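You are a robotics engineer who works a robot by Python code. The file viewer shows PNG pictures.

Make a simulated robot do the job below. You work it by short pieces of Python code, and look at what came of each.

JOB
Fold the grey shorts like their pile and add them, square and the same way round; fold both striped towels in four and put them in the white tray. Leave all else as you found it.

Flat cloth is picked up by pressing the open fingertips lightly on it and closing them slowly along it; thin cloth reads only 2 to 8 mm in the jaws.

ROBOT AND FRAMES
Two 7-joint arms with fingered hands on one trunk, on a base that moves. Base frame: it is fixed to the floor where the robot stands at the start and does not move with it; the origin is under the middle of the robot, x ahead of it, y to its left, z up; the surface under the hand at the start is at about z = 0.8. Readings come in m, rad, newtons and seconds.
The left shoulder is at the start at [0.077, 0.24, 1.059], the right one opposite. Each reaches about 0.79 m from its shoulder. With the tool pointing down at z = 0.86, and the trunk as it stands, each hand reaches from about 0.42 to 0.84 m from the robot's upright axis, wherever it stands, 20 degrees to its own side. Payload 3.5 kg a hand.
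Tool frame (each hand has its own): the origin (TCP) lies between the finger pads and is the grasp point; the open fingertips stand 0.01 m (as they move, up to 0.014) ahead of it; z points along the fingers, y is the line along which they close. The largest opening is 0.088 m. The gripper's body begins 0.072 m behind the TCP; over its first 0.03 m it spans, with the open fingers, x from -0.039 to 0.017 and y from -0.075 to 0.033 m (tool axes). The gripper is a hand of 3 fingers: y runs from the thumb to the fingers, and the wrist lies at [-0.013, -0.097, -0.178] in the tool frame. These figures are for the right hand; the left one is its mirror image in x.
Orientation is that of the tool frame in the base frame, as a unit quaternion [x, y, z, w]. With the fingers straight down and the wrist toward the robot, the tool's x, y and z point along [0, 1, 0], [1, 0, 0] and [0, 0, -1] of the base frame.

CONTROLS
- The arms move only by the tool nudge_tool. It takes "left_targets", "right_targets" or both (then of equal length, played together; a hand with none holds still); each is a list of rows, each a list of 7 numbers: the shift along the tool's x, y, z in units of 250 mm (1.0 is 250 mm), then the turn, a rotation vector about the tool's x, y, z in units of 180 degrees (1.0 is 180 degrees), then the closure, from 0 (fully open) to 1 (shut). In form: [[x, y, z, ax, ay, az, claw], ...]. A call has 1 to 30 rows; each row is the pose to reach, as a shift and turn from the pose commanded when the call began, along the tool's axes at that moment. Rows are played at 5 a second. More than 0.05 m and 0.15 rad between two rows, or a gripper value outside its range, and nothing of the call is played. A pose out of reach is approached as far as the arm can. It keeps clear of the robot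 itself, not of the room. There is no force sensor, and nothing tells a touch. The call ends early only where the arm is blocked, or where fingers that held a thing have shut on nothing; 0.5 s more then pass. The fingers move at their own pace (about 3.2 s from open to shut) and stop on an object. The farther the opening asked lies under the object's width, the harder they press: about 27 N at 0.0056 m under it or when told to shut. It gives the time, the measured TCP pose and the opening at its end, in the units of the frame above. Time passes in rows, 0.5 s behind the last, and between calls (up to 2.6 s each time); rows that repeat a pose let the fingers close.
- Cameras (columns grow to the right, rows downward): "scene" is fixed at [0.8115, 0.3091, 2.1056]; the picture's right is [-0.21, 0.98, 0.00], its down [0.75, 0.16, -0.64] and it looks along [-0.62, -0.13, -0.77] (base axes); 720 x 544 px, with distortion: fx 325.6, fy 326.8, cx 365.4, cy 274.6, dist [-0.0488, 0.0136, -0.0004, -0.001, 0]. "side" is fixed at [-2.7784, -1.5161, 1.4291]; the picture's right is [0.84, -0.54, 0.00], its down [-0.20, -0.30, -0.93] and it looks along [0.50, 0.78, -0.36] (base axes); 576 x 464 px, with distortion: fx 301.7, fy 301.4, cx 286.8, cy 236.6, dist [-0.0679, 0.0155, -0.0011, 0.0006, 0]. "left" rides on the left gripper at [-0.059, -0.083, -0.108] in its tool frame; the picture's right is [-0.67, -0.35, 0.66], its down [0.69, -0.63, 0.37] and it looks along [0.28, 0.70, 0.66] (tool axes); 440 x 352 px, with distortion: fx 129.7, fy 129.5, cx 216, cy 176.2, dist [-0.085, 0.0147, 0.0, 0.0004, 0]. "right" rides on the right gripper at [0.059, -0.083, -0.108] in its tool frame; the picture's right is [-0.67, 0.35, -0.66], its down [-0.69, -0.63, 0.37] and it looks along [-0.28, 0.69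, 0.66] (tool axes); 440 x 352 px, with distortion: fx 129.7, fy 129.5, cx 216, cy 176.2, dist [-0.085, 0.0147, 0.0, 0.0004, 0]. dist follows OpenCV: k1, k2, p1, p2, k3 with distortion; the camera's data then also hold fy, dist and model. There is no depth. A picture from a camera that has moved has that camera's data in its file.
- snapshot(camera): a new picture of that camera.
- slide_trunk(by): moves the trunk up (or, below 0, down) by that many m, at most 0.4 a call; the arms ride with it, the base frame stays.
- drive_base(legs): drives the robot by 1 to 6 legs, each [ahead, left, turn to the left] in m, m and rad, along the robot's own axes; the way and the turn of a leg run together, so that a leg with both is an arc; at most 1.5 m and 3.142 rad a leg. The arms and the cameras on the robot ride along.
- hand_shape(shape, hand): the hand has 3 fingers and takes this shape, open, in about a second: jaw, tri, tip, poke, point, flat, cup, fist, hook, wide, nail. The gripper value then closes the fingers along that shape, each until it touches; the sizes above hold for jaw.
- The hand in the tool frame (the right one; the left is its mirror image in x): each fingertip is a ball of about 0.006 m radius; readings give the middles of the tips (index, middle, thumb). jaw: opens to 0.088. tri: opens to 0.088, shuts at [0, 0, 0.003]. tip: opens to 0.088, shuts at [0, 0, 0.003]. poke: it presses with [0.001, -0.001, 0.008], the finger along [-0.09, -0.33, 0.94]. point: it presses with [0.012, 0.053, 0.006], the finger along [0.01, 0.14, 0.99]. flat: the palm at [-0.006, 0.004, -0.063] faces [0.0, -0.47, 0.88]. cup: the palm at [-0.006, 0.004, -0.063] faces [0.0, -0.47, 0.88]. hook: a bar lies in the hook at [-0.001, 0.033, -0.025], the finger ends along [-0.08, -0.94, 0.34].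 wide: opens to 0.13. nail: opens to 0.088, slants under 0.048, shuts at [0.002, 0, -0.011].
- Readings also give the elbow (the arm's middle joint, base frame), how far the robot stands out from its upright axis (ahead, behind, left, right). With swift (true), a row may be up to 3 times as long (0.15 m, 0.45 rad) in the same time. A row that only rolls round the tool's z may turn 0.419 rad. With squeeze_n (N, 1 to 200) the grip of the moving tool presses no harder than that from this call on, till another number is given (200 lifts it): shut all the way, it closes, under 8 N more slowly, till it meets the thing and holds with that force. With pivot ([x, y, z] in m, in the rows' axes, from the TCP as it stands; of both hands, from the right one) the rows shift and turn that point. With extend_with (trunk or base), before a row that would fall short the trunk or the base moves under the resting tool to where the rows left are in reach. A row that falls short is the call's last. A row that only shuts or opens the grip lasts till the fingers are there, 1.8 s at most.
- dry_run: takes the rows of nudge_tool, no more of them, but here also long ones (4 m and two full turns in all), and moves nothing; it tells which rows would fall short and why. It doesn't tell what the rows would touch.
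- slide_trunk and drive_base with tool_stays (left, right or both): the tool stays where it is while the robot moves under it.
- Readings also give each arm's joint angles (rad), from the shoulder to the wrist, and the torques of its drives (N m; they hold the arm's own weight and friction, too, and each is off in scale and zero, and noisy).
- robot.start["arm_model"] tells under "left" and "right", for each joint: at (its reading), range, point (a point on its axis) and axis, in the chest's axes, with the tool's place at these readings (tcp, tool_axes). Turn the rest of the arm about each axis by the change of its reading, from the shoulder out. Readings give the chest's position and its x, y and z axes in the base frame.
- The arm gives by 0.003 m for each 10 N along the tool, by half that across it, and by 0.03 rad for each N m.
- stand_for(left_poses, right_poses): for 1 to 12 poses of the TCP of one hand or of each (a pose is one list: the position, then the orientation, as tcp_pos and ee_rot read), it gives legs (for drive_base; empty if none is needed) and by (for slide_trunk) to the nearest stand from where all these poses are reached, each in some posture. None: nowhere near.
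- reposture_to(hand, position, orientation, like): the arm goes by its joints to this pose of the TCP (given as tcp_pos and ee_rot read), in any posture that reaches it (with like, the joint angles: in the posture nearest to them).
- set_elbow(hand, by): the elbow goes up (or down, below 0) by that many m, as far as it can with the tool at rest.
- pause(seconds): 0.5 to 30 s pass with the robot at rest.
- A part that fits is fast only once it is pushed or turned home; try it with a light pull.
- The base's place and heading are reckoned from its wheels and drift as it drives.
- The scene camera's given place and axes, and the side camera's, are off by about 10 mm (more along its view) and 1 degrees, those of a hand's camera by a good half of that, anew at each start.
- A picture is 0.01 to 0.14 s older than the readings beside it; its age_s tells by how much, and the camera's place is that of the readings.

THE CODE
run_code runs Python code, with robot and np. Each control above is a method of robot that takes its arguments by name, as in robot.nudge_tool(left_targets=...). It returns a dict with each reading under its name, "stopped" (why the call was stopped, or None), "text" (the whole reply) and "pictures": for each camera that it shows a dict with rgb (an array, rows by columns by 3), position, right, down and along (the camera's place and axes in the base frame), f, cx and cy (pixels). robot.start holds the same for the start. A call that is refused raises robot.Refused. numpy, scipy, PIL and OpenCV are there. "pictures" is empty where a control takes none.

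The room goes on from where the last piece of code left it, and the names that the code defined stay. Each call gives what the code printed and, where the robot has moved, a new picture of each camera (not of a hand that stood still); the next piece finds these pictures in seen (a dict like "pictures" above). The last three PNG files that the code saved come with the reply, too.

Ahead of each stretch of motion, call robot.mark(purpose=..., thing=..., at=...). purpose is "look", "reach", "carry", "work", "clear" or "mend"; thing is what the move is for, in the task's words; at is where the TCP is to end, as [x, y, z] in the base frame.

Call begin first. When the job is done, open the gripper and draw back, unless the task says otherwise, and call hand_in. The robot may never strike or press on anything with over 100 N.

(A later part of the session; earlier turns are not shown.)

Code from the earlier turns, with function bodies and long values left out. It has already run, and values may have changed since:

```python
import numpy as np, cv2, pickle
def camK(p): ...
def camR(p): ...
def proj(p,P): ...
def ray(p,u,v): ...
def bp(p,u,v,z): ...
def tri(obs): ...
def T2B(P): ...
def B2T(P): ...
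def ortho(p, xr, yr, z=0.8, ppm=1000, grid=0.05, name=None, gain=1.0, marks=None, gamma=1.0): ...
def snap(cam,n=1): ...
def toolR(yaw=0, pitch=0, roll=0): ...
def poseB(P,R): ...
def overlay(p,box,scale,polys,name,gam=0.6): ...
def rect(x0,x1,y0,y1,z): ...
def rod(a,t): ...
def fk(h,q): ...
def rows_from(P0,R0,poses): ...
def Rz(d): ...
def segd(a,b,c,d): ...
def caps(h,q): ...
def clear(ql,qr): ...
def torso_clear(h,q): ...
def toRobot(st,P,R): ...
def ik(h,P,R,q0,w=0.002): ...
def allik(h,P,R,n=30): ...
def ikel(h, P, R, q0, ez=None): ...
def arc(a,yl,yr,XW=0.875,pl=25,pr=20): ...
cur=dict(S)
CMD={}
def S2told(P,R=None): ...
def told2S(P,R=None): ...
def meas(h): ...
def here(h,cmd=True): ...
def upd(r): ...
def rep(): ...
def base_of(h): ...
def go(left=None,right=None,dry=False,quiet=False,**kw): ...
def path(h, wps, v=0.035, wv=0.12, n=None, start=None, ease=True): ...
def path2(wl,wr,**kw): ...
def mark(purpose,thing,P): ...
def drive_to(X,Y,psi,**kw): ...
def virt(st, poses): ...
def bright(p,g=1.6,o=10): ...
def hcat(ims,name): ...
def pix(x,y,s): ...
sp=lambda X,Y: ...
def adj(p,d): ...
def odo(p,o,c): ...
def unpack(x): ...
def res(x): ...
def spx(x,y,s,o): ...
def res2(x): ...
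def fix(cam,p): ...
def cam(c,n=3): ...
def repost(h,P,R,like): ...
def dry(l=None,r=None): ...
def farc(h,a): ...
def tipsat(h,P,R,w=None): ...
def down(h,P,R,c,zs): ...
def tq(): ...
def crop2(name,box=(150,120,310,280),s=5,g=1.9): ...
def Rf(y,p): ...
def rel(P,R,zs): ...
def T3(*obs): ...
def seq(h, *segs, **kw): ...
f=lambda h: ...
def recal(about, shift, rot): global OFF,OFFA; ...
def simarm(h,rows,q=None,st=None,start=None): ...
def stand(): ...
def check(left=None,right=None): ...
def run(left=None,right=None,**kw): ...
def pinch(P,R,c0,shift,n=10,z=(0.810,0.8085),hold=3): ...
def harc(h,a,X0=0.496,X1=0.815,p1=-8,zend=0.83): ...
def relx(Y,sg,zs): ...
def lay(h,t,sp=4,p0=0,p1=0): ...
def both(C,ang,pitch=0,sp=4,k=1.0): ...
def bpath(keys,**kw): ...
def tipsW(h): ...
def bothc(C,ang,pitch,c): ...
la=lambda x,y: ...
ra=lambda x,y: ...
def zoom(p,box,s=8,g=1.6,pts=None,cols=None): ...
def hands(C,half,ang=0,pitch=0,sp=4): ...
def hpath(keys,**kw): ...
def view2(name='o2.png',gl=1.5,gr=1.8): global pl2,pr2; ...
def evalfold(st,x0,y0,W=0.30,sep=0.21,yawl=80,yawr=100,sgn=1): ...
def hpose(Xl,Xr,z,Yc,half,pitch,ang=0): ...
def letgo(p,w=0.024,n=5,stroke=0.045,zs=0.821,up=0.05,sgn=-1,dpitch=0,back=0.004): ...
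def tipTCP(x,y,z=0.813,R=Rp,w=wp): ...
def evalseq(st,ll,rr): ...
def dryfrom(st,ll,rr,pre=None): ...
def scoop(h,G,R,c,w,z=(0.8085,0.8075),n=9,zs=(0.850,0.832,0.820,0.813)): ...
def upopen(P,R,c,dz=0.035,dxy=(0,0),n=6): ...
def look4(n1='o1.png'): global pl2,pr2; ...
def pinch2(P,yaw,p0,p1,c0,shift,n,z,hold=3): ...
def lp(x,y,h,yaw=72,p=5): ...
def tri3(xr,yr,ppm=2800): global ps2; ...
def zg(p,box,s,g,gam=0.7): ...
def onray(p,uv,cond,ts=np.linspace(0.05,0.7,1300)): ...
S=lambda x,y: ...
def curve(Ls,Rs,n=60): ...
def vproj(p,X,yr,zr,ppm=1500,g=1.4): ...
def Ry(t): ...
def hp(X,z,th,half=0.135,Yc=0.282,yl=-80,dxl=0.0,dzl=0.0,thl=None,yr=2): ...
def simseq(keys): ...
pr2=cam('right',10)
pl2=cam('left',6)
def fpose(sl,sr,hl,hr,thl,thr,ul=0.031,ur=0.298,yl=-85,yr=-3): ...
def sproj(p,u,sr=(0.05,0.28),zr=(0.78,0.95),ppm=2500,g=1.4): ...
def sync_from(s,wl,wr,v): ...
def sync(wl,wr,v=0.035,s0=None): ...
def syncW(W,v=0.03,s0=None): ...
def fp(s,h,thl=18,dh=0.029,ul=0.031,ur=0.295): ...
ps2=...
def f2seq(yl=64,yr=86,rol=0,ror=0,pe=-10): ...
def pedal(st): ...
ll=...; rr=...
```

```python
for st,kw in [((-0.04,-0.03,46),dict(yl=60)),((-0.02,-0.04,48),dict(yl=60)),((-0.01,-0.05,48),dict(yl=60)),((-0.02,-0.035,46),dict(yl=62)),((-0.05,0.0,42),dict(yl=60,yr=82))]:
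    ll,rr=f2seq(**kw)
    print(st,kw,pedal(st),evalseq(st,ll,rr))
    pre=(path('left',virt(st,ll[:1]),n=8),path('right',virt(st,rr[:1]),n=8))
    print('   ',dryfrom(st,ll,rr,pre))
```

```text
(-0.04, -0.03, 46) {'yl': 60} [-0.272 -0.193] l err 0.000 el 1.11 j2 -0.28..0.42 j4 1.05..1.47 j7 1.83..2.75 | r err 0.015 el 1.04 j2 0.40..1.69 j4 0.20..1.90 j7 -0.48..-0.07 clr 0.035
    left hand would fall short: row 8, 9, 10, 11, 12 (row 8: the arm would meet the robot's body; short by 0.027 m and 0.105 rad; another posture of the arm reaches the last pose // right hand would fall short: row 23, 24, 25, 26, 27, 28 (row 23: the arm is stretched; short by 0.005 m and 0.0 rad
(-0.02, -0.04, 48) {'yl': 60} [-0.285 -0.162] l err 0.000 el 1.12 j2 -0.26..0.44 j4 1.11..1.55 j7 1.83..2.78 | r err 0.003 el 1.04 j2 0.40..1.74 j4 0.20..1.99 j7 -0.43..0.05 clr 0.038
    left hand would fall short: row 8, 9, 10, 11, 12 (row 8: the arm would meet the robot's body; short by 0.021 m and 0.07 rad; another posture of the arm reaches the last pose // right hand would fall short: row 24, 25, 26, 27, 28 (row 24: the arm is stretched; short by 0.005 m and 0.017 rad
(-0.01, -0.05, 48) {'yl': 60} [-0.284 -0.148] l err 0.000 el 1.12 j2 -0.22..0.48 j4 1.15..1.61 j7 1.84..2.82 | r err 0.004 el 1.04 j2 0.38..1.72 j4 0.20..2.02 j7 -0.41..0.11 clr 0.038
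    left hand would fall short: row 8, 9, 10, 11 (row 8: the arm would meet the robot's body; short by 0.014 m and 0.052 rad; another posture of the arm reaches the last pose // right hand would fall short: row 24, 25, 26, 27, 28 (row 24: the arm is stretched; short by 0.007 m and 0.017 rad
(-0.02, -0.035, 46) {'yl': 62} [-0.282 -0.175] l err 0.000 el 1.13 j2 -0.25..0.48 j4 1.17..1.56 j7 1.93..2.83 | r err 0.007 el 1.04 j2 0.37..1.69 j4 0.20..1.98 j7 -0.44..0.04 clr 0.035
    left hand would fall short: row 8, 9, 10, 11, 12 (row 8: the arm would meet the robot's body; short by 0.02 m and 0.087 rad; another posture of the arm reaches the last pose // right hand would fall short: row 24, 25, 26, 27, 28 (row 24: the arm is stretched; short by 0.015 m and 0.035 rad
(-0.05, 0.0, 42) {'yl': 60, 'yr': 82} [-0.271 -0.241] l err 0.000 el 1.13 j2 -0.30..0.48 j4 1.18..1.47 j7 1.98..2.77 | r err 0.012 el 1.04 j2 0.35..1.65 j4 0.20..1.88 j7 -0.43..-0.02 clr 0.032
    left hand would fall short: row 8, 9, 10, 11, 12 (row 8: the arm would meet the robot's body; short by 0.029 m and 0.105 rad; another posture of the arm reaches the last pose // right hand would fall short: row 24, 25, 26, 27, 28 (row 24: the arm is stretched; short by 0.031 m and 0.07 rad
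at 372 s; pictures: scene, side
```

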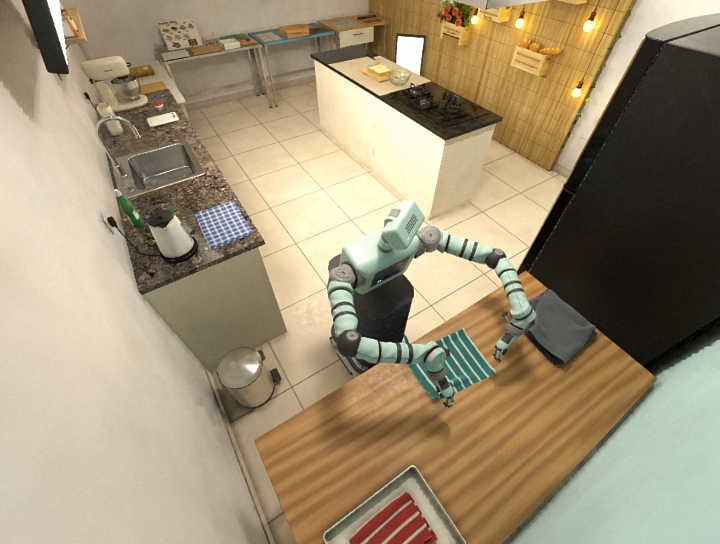

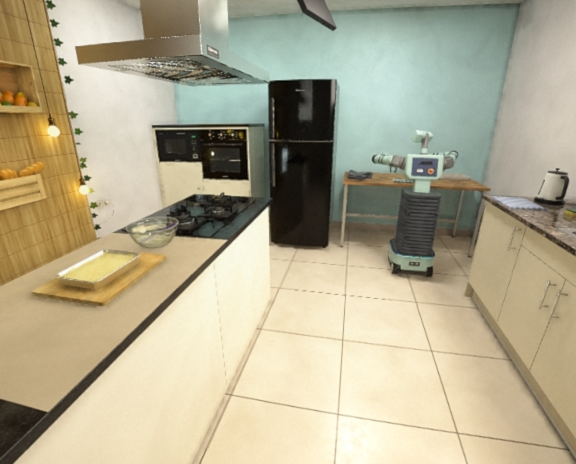

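```python
def f2seq(yl=54,yl2=68,yr=86,ror=-10,pe=-8):
    ll=[(np.array([x,y,z]),toolR(yl+(yl2-yl)*f,p),1) for x,y,z,p,f in [(0.397,0.12,0.88,8,0),(0.397,0.12,0.812,8,0),(0.40,0.16,0.86,8,0.1),(0.41,0.26,0.95,5,.5),(0.422,0.37,0.86,-5,1),(0.427,0.41,0.82,pe,1),(0.432,0.45,0.83,5,1),(0.432,0.45,0.89,5,1)]]
    rr=[(np.array([x,y,z]),toolR(yr,p,ror*f),1) for x,y,z,p,f in [(0.565,0.12,0.88,3,0),(0.565,0.12,0.812,3,0),(0.57,0.16,0.86,5,0),(0.58,0.25,0.95,5,.5),(0.592,0.35,0.86,-3,1),(0.597,0.385,0.82,pe,1),(0.602,0.43,0.83,8,1),(0.602,0.43,0.89,8,1)]]
    return path('left',ll[1:],start=ll[0]),path('right',rr[1:],start=rr[0],n=len(path('left',ll[1:],start=ll[0])))
for st,kw in [((-0.01,-0.083,52),dict(yl=64,ror=0)),((0.0,-0.06,42),{}),((0.01,-0.065,44),{}),((0.0,-0.055,38),dict(yl=50)),((0.02,-0.075,46),dict(yl=56))]:
    ll,rr=f2seq(**kw)
    print(st,kw,pedal(st),evalseq(st,ll,rr))
    pre=(path('left',virt(st,ll[:1]),n=8),path('right',virt(st,rr[:1]),n=8))
    print('   ',dryfrom(st,ll,rr,pre))
ortho(bright(ps2,1.2),(-0.35,0.1),(-0.7,-0.2),z=0.03,ppm=1500,grid=0.05,name='o1.png')
```

```text
(-0.01, -0.083, 52) {'yl': 64, 'ror': 0} [-0.268 -0.107] l err 0.000 el 1.10 j2 -0.22..0.32 j4 0.90..1.50 j7 1.82..2.78 | r err 0.000 el 1.04 j2 0.53..1.74 j4 0.38..2.01 j7 -0.39..0.15 clr 0.029
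    right hand would fall short: row 24 (row 24: the arm is stretched; short by 0.014 m and 0.052 rad; another posture of the arm reaches the last pose
(0.0, -0.06, 42) {} [-0.268 -0.163] l err 0.000 el 1.14 j2 -0.04..0.63 j4 1.36..1.80 j7 2.13..2.93 | r err 0.000 el 1.04 j2 0.27..1.50 j4 0.30..1.95 j7 -0.34..0.22 clr 0.012
    right hand would fall short: row 24, 25 (row 24: the arm is stretched; short by 0.023 m and 0.105 rad; another posture of the arm reaches the last pose
(0.01, -0.065, 44) {} [-0.277 -0.143] l err 0.000 el 1.14 j2 -0.05..0.61 j4 1.35..1.81 j7 2.11..2.93 | r err 0.000 el 1.05 j2 0.42..1.55 j4 0.58..2.01 j7 -0.13..0.31 clr 0.012
    every row is in reach
(0.0, -0.055, 38) {'yl': 50} [-0.259 -0.185] l err 0.000 el 1.15 j2 0.03..0.73 j4 1.47..1.89 j7 2.21..2.97 | r err 0.011 el 1.03 j2 0.15..1.40 j4 0.20..1.90 j7 -0.45..0.17 clr 0.008
    right hand would fall short: row 23, 24, 25, 26, 27, 28 (row 23: the arm is stretched; short by 0.017 m and 0.017 rad
(0.02, -0.075, 46) {'yl': 56} [-0.281 -0.119] l err 0.000 el 1.14 j2 -0.06..0.59 j4 1.33..1.82 j7 2.07..2.94 | r err 0.000 el 1.06 j2 0.48..1.59 j4 0.68..2.06 j7 -0.02..0.40 clr 0.012
    left hand would fall short: row 11 (row 11: the arm would meet the robot's body; short by 0.011 m and 0.0 rad; another posture of the arm reaches the last pose
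at 372 s; pictures: scene, side, o1.png
```

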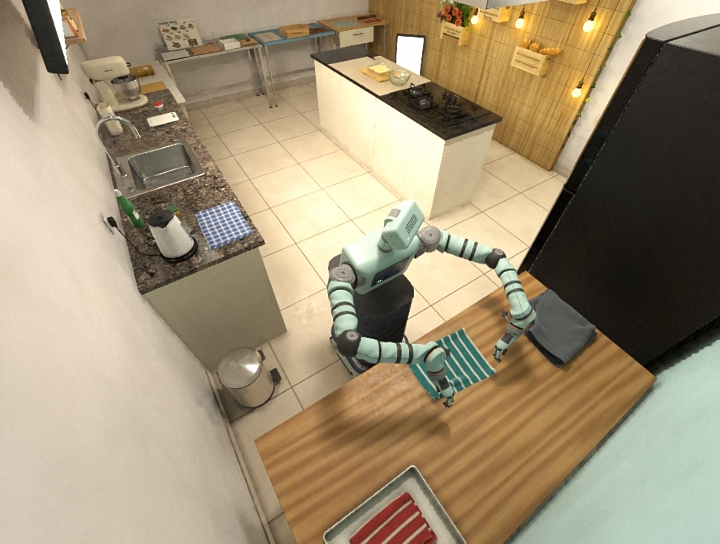

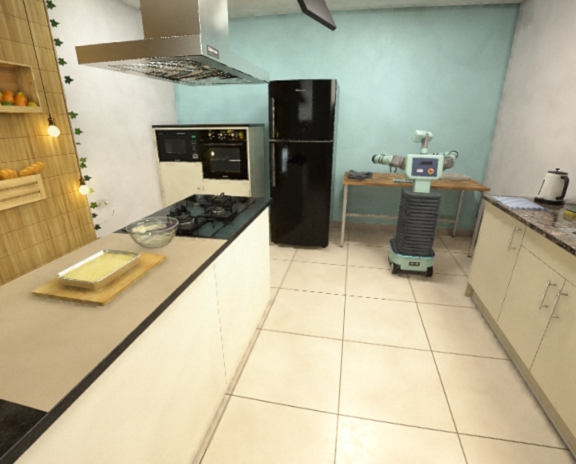

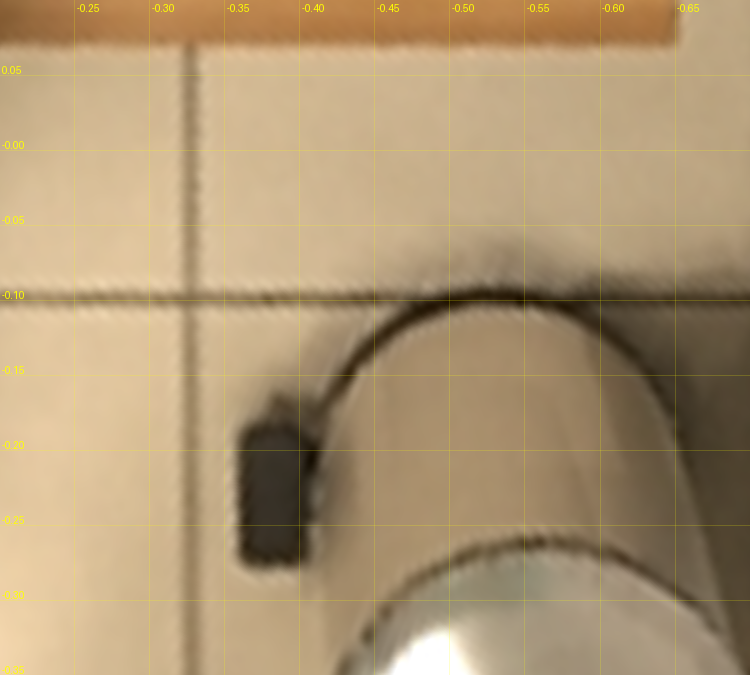

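```python
def pedal(st): return np.round(Rz(-st[2])@np.array([-0.18-st[0],-0.36-st[1],0]),3)[:2]
for st,kw in [((0.0,-0.09,52),dict(yl=62,yl2=64,ror=-4)),((0.01,-0.10,52),dict(yl=62,yl2=64,ror=-4)),((0.01,-0.10,54),dict(yl=62,yl2=64,ror=-3)),((0.0,-0.095,54),dict(yl=62,yl2=64,ror=-3))]:
    ll,rr=f2seq(**kw)
    print(st,kw,pedal(st),evalseq(st,ll,rr))
    pre=(path('left',virt(st,ll[:1]),n=8),path('right',virt(st,rr[:1]),n=8))
    print('   ',dryfrom(st,ll,rr,pre))
```

```text
(0.0, -0.09, 52) {'yl': 62, 'yl2': 64, 'ror': -4} [-0.324 -0.024] l err 0.000 el 1.11 j2 -0.18..0.39 j4 0.99..1.58 j7 1.77..2.80 | r err 0.000 el 1.05 j2 0.58..1.72 j4 0.56..2.03 j7 -0.23..0.25 clr 0.028
    every row is in reach
(0.01, -0.1, 52) {'yl': 62, 'yl2': 64, 'ror': -4} [-0.322 -0.01 ] l err 0.000 el 1.11 j2 -0.14..0.43 j4 1.03..1.64 j7 1.77..2.83 | r err 0.000 el 1.04 j2 0.54..1.69 j4 0.51..2.05 j7 -0.22..0.37 clr 0.028
    every row is in reach
(0.01, -0.1, 54) {'yl': 62, 'yl2': 64, 'ror': -3} [-0.322  0.001] l err 0.000 el 1.10 j2 -0.17..0.37 j4 0.95..1.60 j7 1.72..2.80 | r err 0.000 el 1.05 j2 0.64..1.76 j4 0.63..2.07 j7 -0.17..0.37 clr 0.029
    every row is in reach
(0.0, -0.095, 54) {'yl': 62, 'yl2': 64, 'ror': -3} [-0.32 -0.01] l err 0.000 el 1.10 j2 -0.20..0.33 j4 0.89..1.54 j7 1.70..2.76 | r err 0.000 el 1.05 j2 0.64..1.77 j4 0.61..2.05 j7 -0.22..0.25 clr 0.029
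    every row is in reach
at 372 s; pictures: scene, side
```

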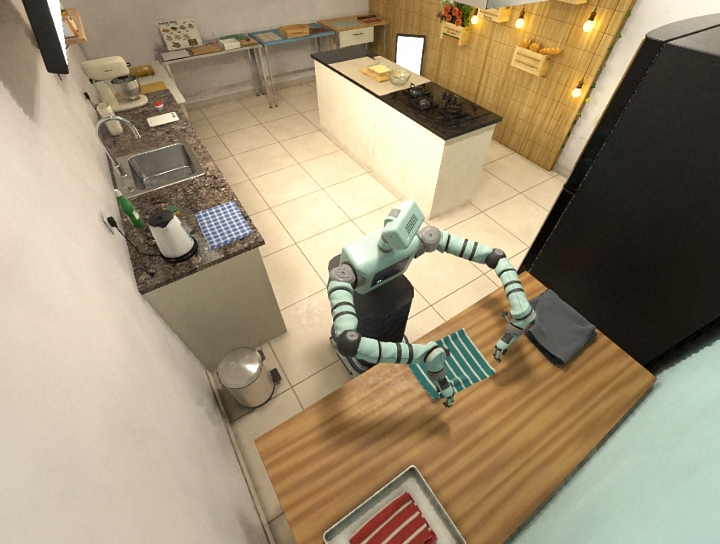

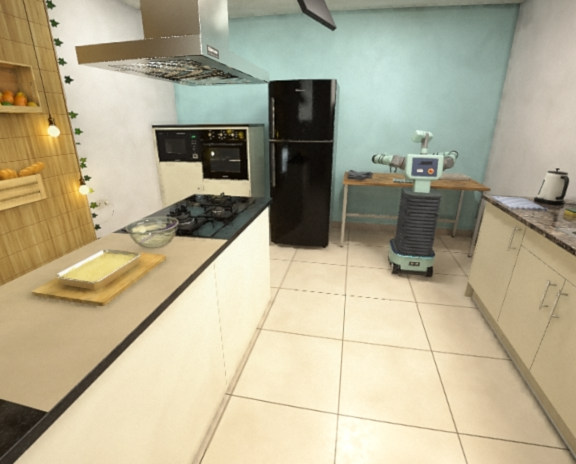

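```python
ST6=(0.008,-0.098,53)
hl=(np.array([0.397,0.118,0.875]),toolR(62,8),1-0.04/0.088);hr=(np.array([0.562,0.118,0.875]),toolR(86,3),1-0.05/0.088)
vl=virt(ST6,[hl]);vr=virt(ST6,[hr])
pp=sync(vl,vr,0.04)
print(len(pp['left']),min(clear(a[0],b[0]) for a,b in zip(simarm('left',pp['left']),simarm('right',pp['right']))))
if check(**pp):
    mark('reach','teal towel, right corners',hr[0])
    go(**pp,quiet=True)
    drive_to(*ST6);CMD.clear()
    view2();ps2=cam('scene',5)
    hcat([ortho(bright(p,g),(0.33,0.68),(0.05,0.47),z=0.806,ppm=1400,grid=0.02) for p,g in((pl2,1.5),(pr2,1.7),(ps2,1.3))],'o1.png')
```

```text
16 0.04833942819493189
every row is in reach | left n16 elbow z>=1.05 Y 0.32..0.66 j4<=2.04 err 0.000 | right n16 elbow z>=1.12 Y -0.28..-0.13 j4<=2.08 err 0.000
t 380.9 stopped None stand [ 1.5000e-02 -9.2000e-02  5.3733e+01] chest z 1.0666
left [0.3993 0.1311 0.8744] w 0.0386 cmd-meas [-1.9 -5.7  0.6] rot 0.006 yaw 63 z [ 0.07  0.12 -0.99] q [ 1.87 -0.03 -1.35  1.58  1.79 -2.47  3.  ] elbow [0.16 0.26 1.06]
right [0.565  0.1337 0.8746] w 0.0493 cmd-meas [-2.5 -7.3  0.4] rot 0.007 yaw 87 z [-0.    0.05 -1.  ] q [ 1.5   1.76 -1.45  2.08  1.76 -0.63  0.29] elbow [ 0.54 -0.25  1.14]
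at 381 s; pictures: scene, right, left, side, o2.png, o1.png
```

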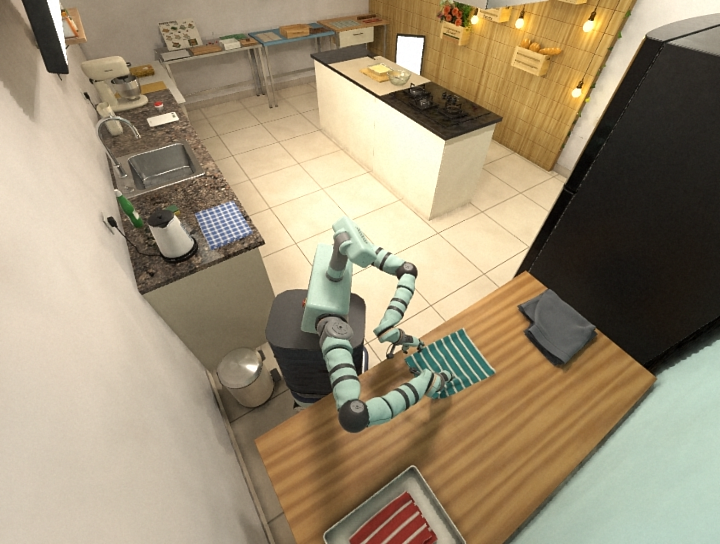

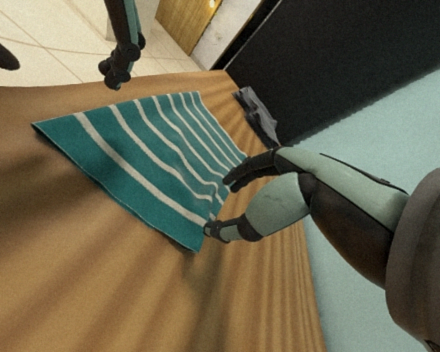

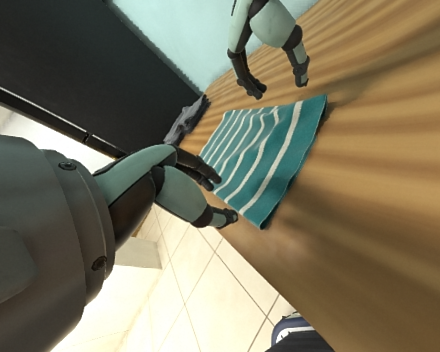

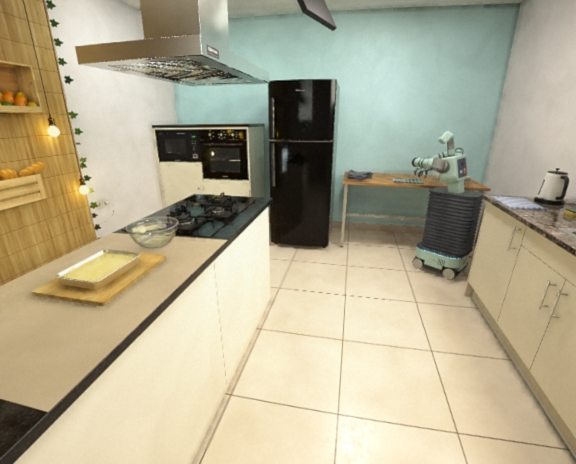

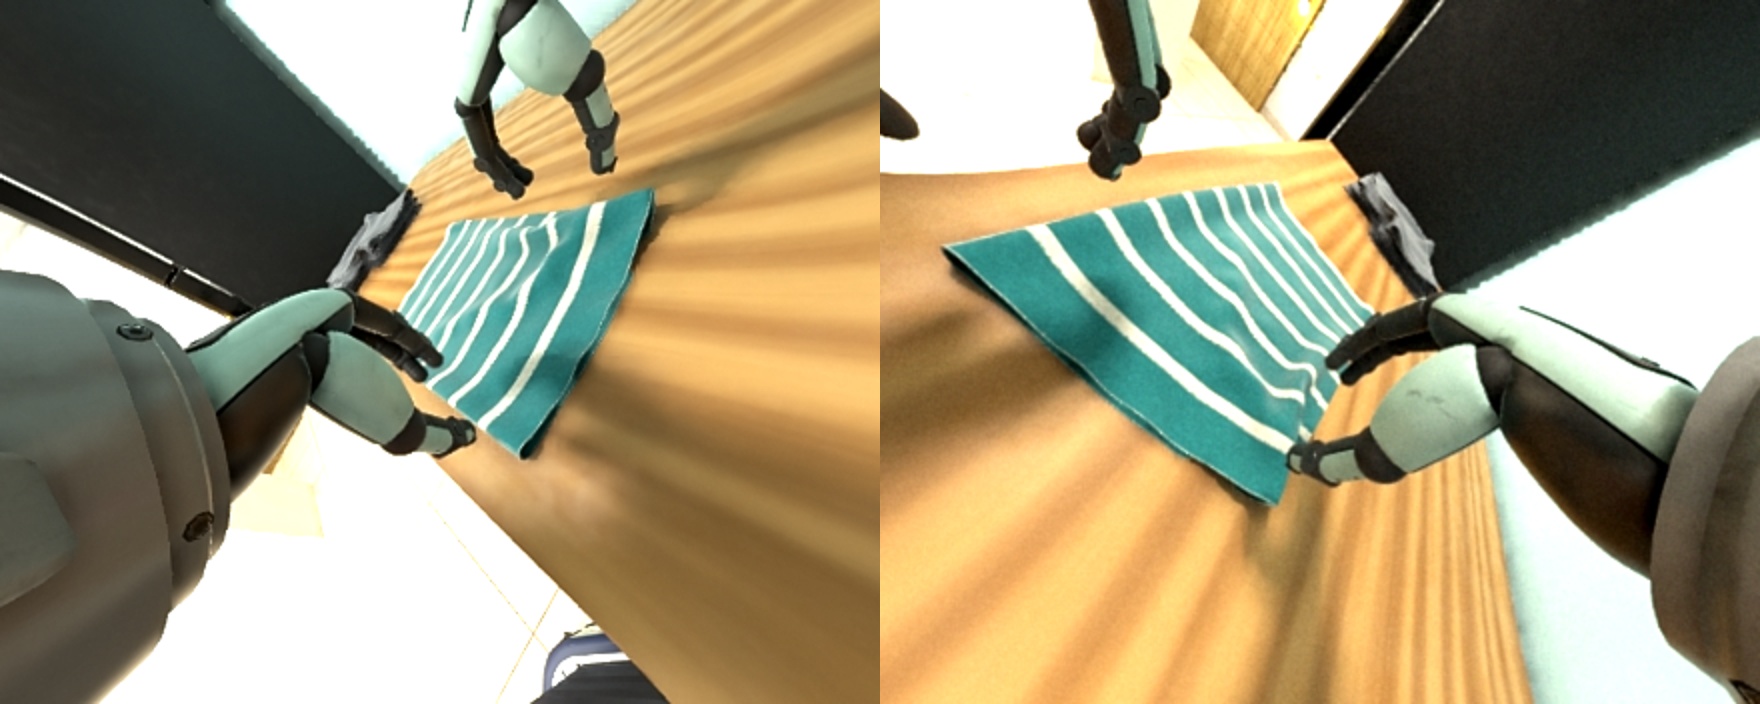

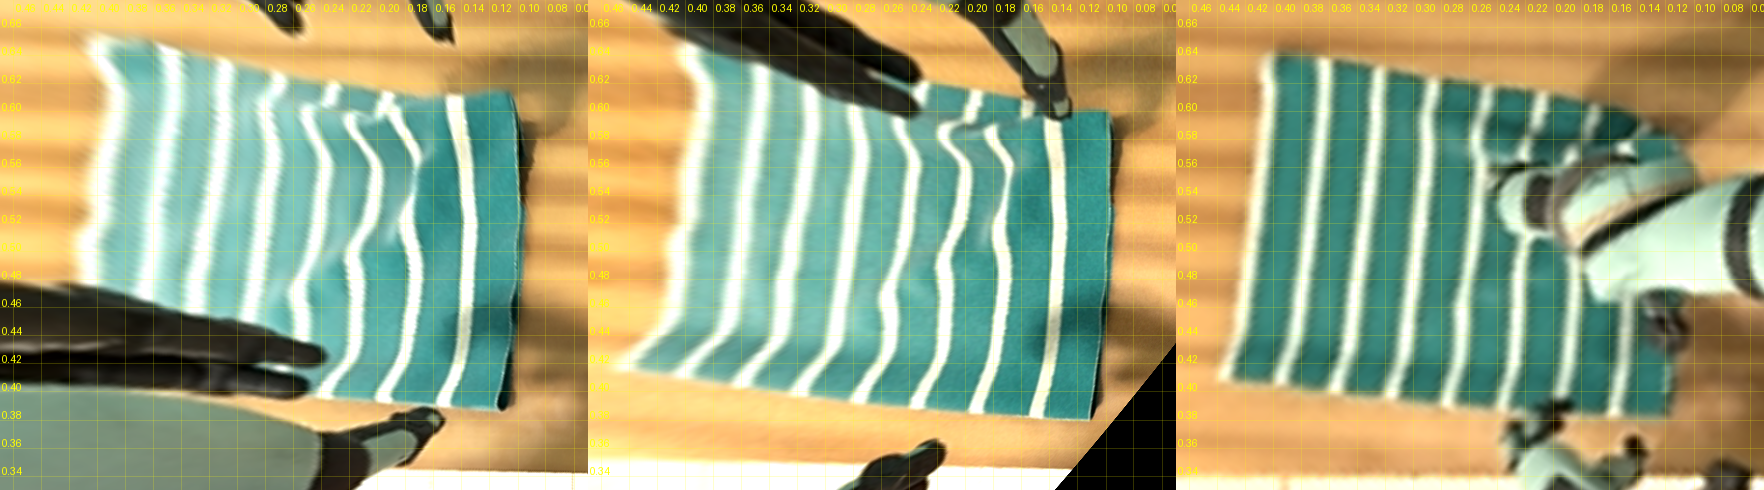

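```python
pl2=cam('left',8);pr2=cam('right',8)
bl1=(285,85,345,150);br1=(140,195,215,265);bl2=(235,180,295,240);br2=(20,105,100,185)
hcat([zg(pl2,bl1,12,1.6,0.75),zg(pr2,br1,12,1.9,0.7)],'o1.png')
hcat([zg(pl2,bl2,13,1.6,0.75),zg(pr2,br2,10,1.9,0.7)],'o2.png')
```

```text
at 381 s; pictures: o1.png, o2.png
```

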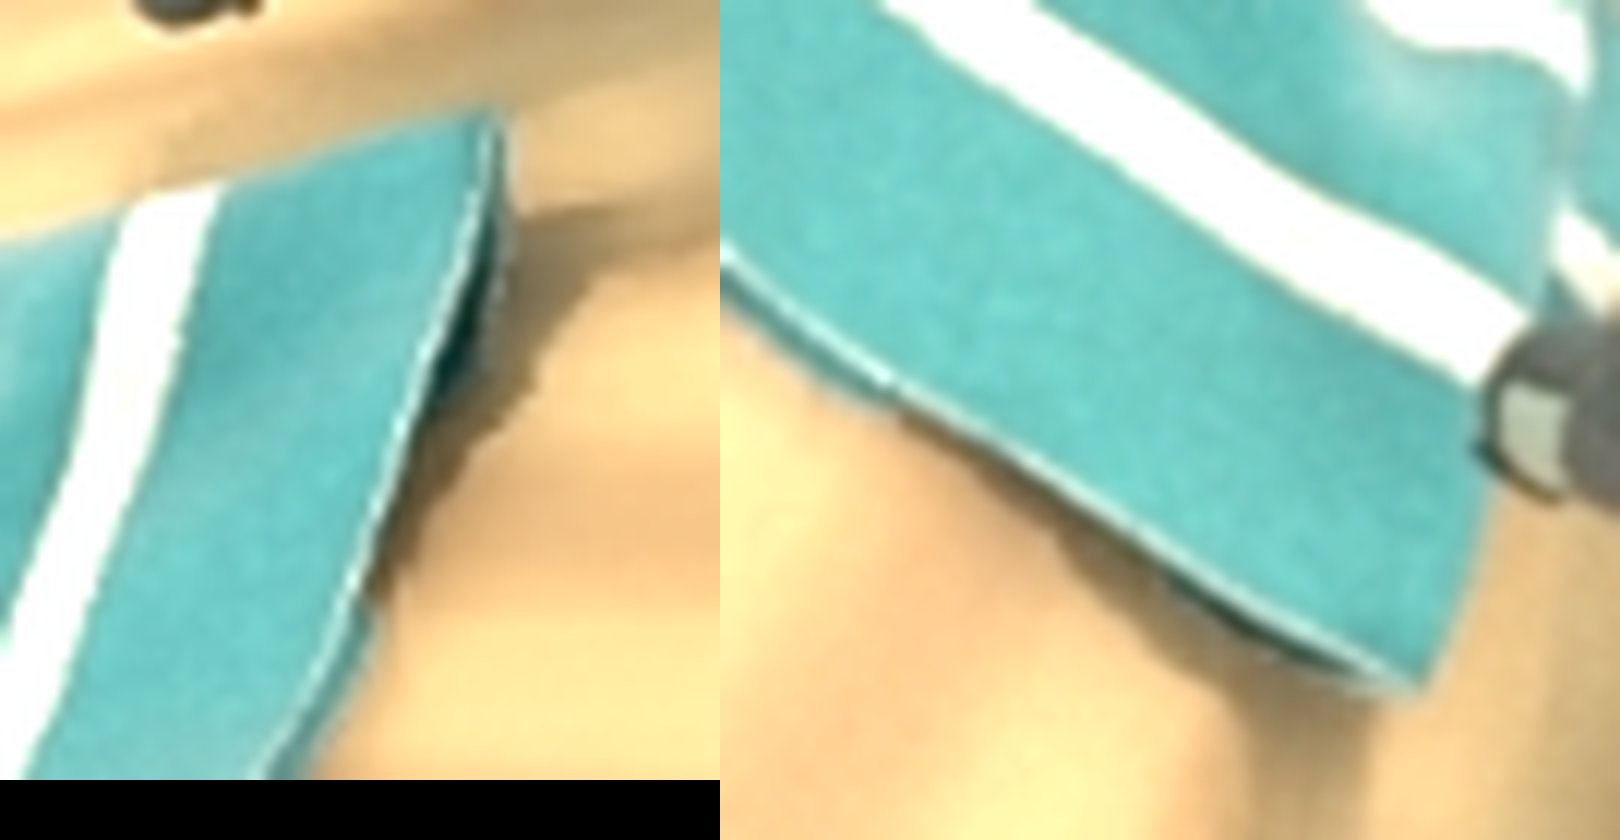

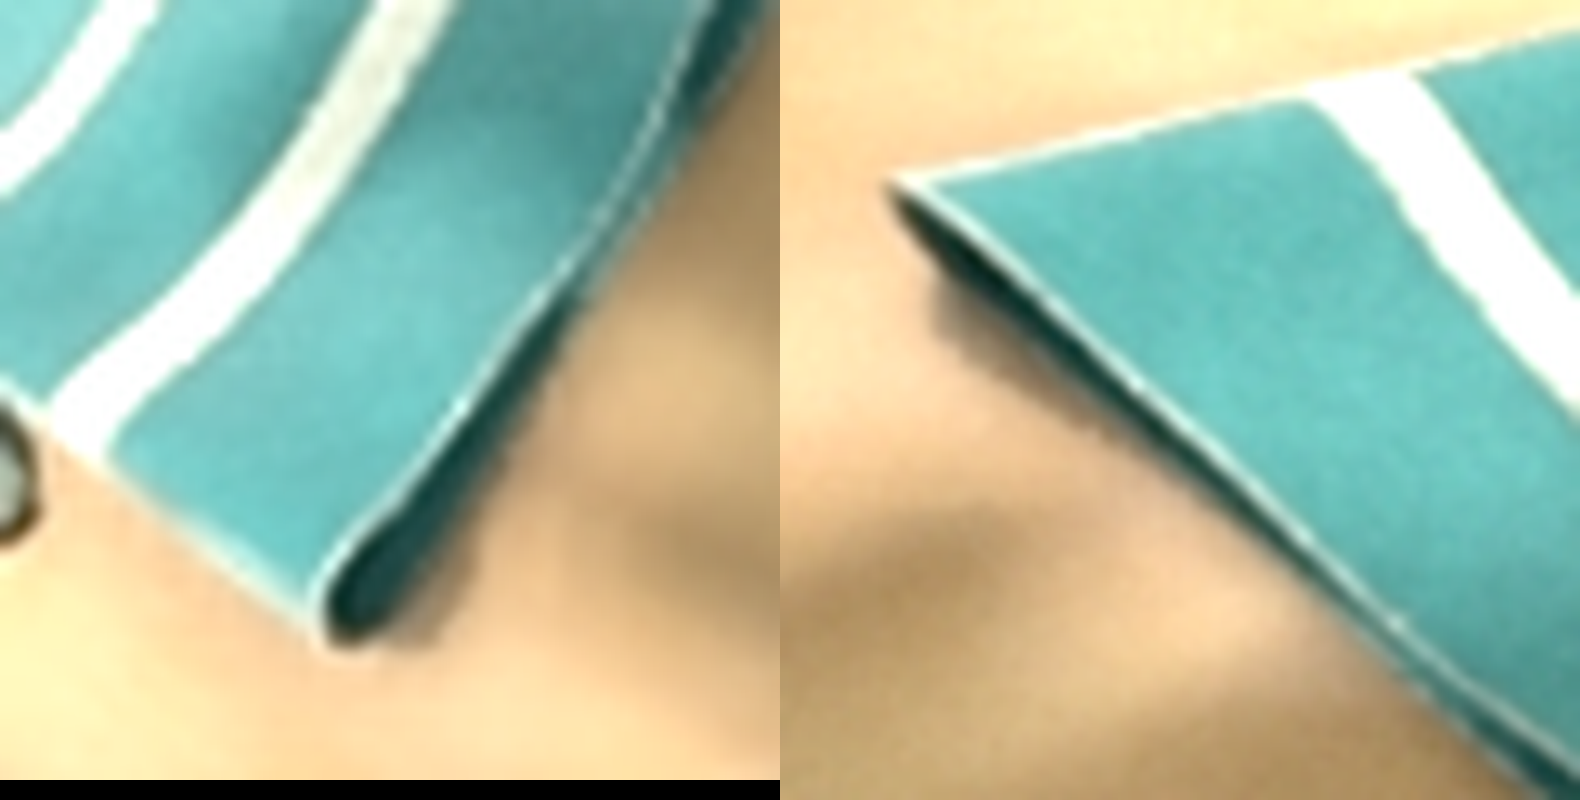

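```python
o1l,o1r,o2l,o2r=[np.array(b[:2]) for b in (bl1,br1,bl2,br2)]
print('top corner',T3((pl2,spx(495,112,12,o1l)),(pr2,spx(1422-720,692,12,o1r))))
print('bottom flap start',T3((pl2,spx(450,410,12,o1l)),(pr2,spx(1170-720,590,12,o1r))))
print('bottom flap mid',T3((pl2,spx(500,265,12,o1l)),(pr2,spx(1290-720,662,12,o1r))))
print('bottom hem leaves',T3((pl2,spx(378,610,12,o1l)),(pr2,spx(885-720,420,12,o1r))))
print('stripe7 end',T3((pl2,spx(178,193,12,o1l)),(pr2,spx(1510-720,350,12,o1r))))
print('loop',T3((pl2,spx(322,610,13,o2l)),(pr2,spx(890-780,183,10,o2r))))
print('loop stripe7',T3((pl2,spx(78,432,13,o2l)),(pr2,spx(1360-780,82,10,o2r))))
print('loop top',T3((pl2,spx(460,405,13,o2l)),(pr2,spx(1138-780,385,10,o2r))))
hcat([ortho(bright(p,g),(0.36,0.62),(0.07,0.2),z=z,ppm=3400,grid=0.01) for p,g,z in((pl2,1.5,0.803),(pr2,1.7,0.803),(pl2,1.5,0.818),(pr2,1.7,0.818))],'o1.png')
print(B2T(pl2['position']),B2T(pr2['position']))
```

```text
top corner (array([0.5871, 0.0935, 0.8268]), [array([ 0.7, -0.3]), array([ 0.1, -0.7])])
bottom flap start (array([0.5701, 0.098 , 0.7991]), [array([ 1.5, -0.4]), array([ 0.3, -1.5])])
bottom flap mid (array([0.5812, 0.0944, 0.8101]), [array([ 0.9, -0.3]), array([ 0.1, -0.9])])
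bottom hem leaves (array([0.533 , 0.0944, 0.807 ]), [array([ 0.6, -0.1]), array([ 0.2, -0.6])])
stripe7 end (array([0.5803, 0.1258, 0.8309]), [array([ 0.2, -0. ]), array([ 0. , -0.2])])
loop (array([0.3901, 0.106 , 0.8203]), [array([0.1, 0. ]), array([ 0.1, -0.1])])
loop stripe7 (array([0.3922, 0.1418, 0.8198]), [array([-0.1, -0. ]), array([-0. ,  0.1])])
loop top (array([0.4128, 0.1033, 0.8204]), [array([-0.4, -0.1]), array([-0.3,  0.4])])
[0.40321674 0.01938368 0.97029944] [0.49782994 0.0528496  0.96818923]
at 381 s; pictures: o1.png
```

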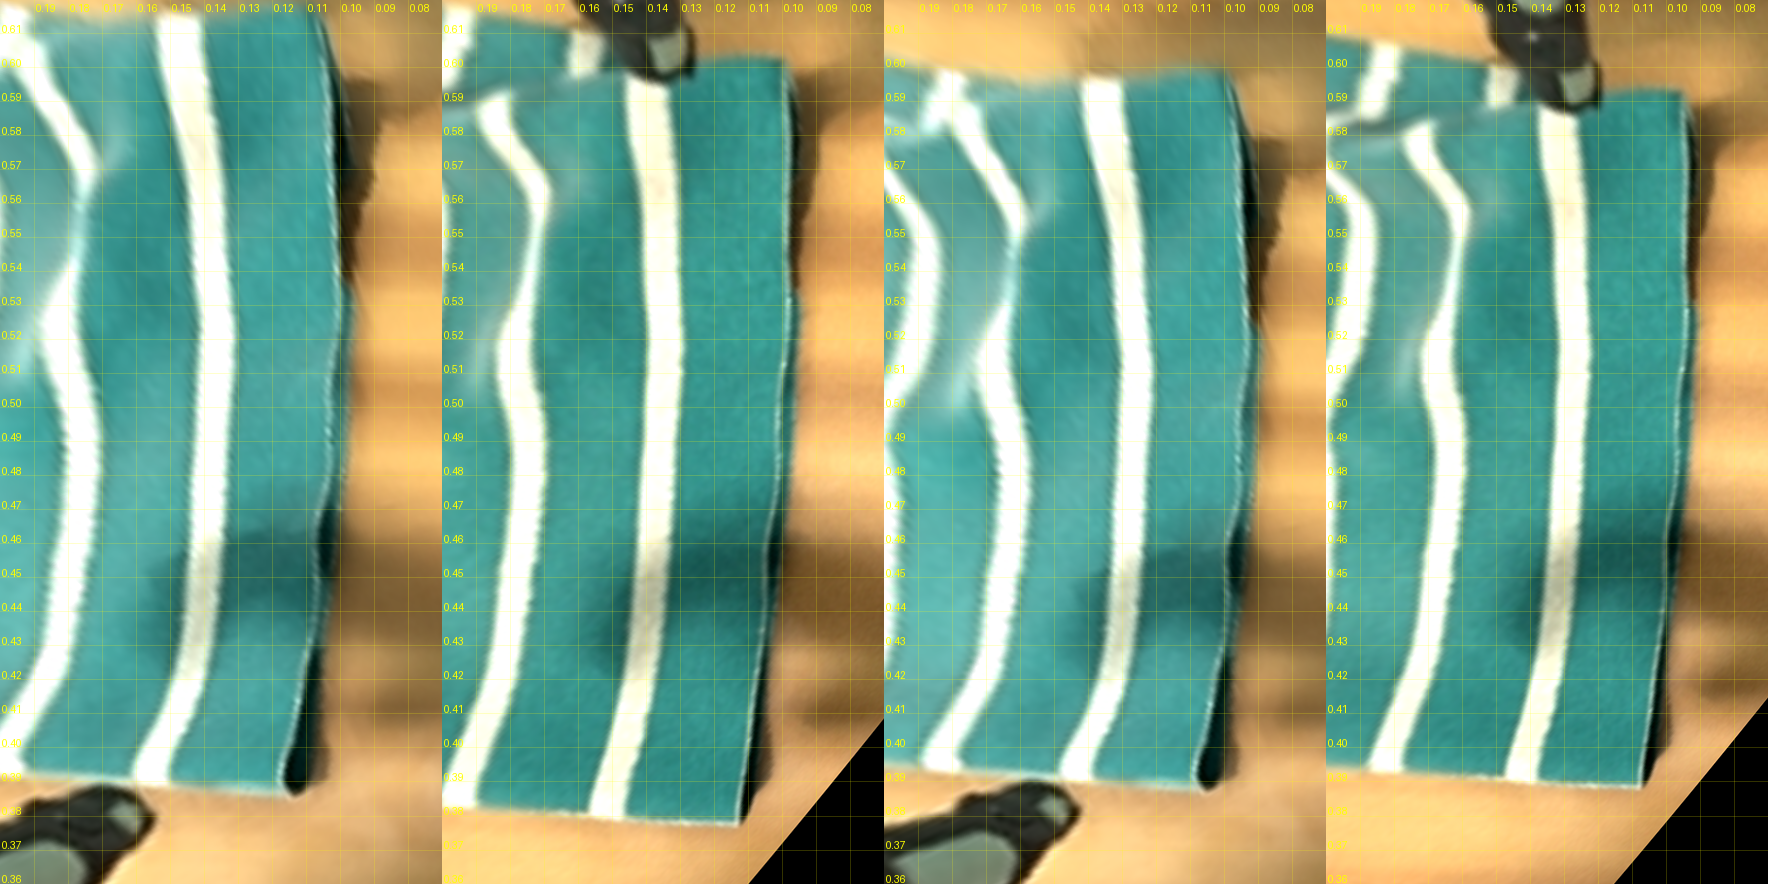

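```python
yl,yr=58,85
cl=1-0.040/0.088;cr=1-0.046/0.088
Pl=np.array([0.403,0.114,0.8135]);Pr=np.array([0.5665,0.107,0.8095])
Rl=toolR(yl,8);Rr_=toolR(yr,6)
print(np.round(tipsat('left',Pl,Rl,0.04),4),np.round(tipsat('right',Pr,Rr_,0.046),4))
pp=sync([(np.r_[Pl[:2],0.838],Rl,cl)],[(np.r_[Pr[:2],0.838],Rr_,cr)],0.015)
L=pp['left']+down('left',Pl,Rl,cl,[0.828,0.820,0.8155,0.8135])+pinch2(Pl,yl,8,8,cl,0.012,12,(0.8135,0.811))
Rr=pp['right']+down('right',Pr,Rr_,cr,[0.828,0.819,0.813,0.810])+pinch2(Pr,yr,6,6,cr,0.018,12,(0.8092,0.8088))
if check(L,Rr):
    mark('reach','teal towel, right corners',Rr[-1][0])
    go(L,Rr)
    print(cur['left_fingertips'],cur['right_fingertips'])
    view2()
    hcat([zg(pl2,(185,150,275,240),9,1.7,0.75),zg(pr2,(160,160,250,250),9,2.0,0.7)],'o1.png')
    hcat([zg(pr2,(0,0,150,130),6,2.0,0.7),zg(pl2,(240,20,370,150),6,1.7,0.75)],'o3.png')
```

```text
[[0.4213 0.1335 0.8133]
 [0.4094 0.1408 0.8146]
 [0.3897 0.0924 0.8073]] [[0.5642 0.1365 0.8093]
 [0.5792 0.1352 0.8095]
 [0.5639 0.0787 0.8029]]
every row is in reach | left n23 elbow z>=1.02 Y 0.25..0.26 j4<=1.59 err 0.000 | right n23 elbow z>=1.11 Y -0.26..-0.24 j4<=2.14 err 0.000
t 386.0 stopped None stand [ 1.3000e-02 -9.2000e-02  5.3727e+01] chest z 1.0674
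left [0.4084 0.1242 0.811 ] w 0.003 cmd-meas [ 1.  -0.1 -0. ] rot 0.006 yaw 58 z [ 0.07  0.12 -0.99] q [ 1.86 -0.08 -1.53  1.51  1.54 -2.13  2.82] elbow [0.16 0.25 1.05]
right [0.5674 0.125  0.8114] w 0.0067 cmd-meas [ 0.7 -0.1 -2.6] rot 0.006 yaw 85 z [ 0.01  0.1  -0.99] q [ 1.33  1.71 -1.5   2.06  1.38 -0.39  0.43] elbow [ 0.55 -0.24  1.12]
[[-0.0045, 0.0075, 0.0032], [0.0089, 0.0063, 0.0022], [-0.0007, -0.0044, 0.001]] [[0.0054, 0.0101, 0.0024], [-0.0095, 0.0082, 0.0007], [0.0022, 0.0, -0.0011]]
at 386 s; pictures: scene, right, left, side, o2.png, o1.png, o3.png
```

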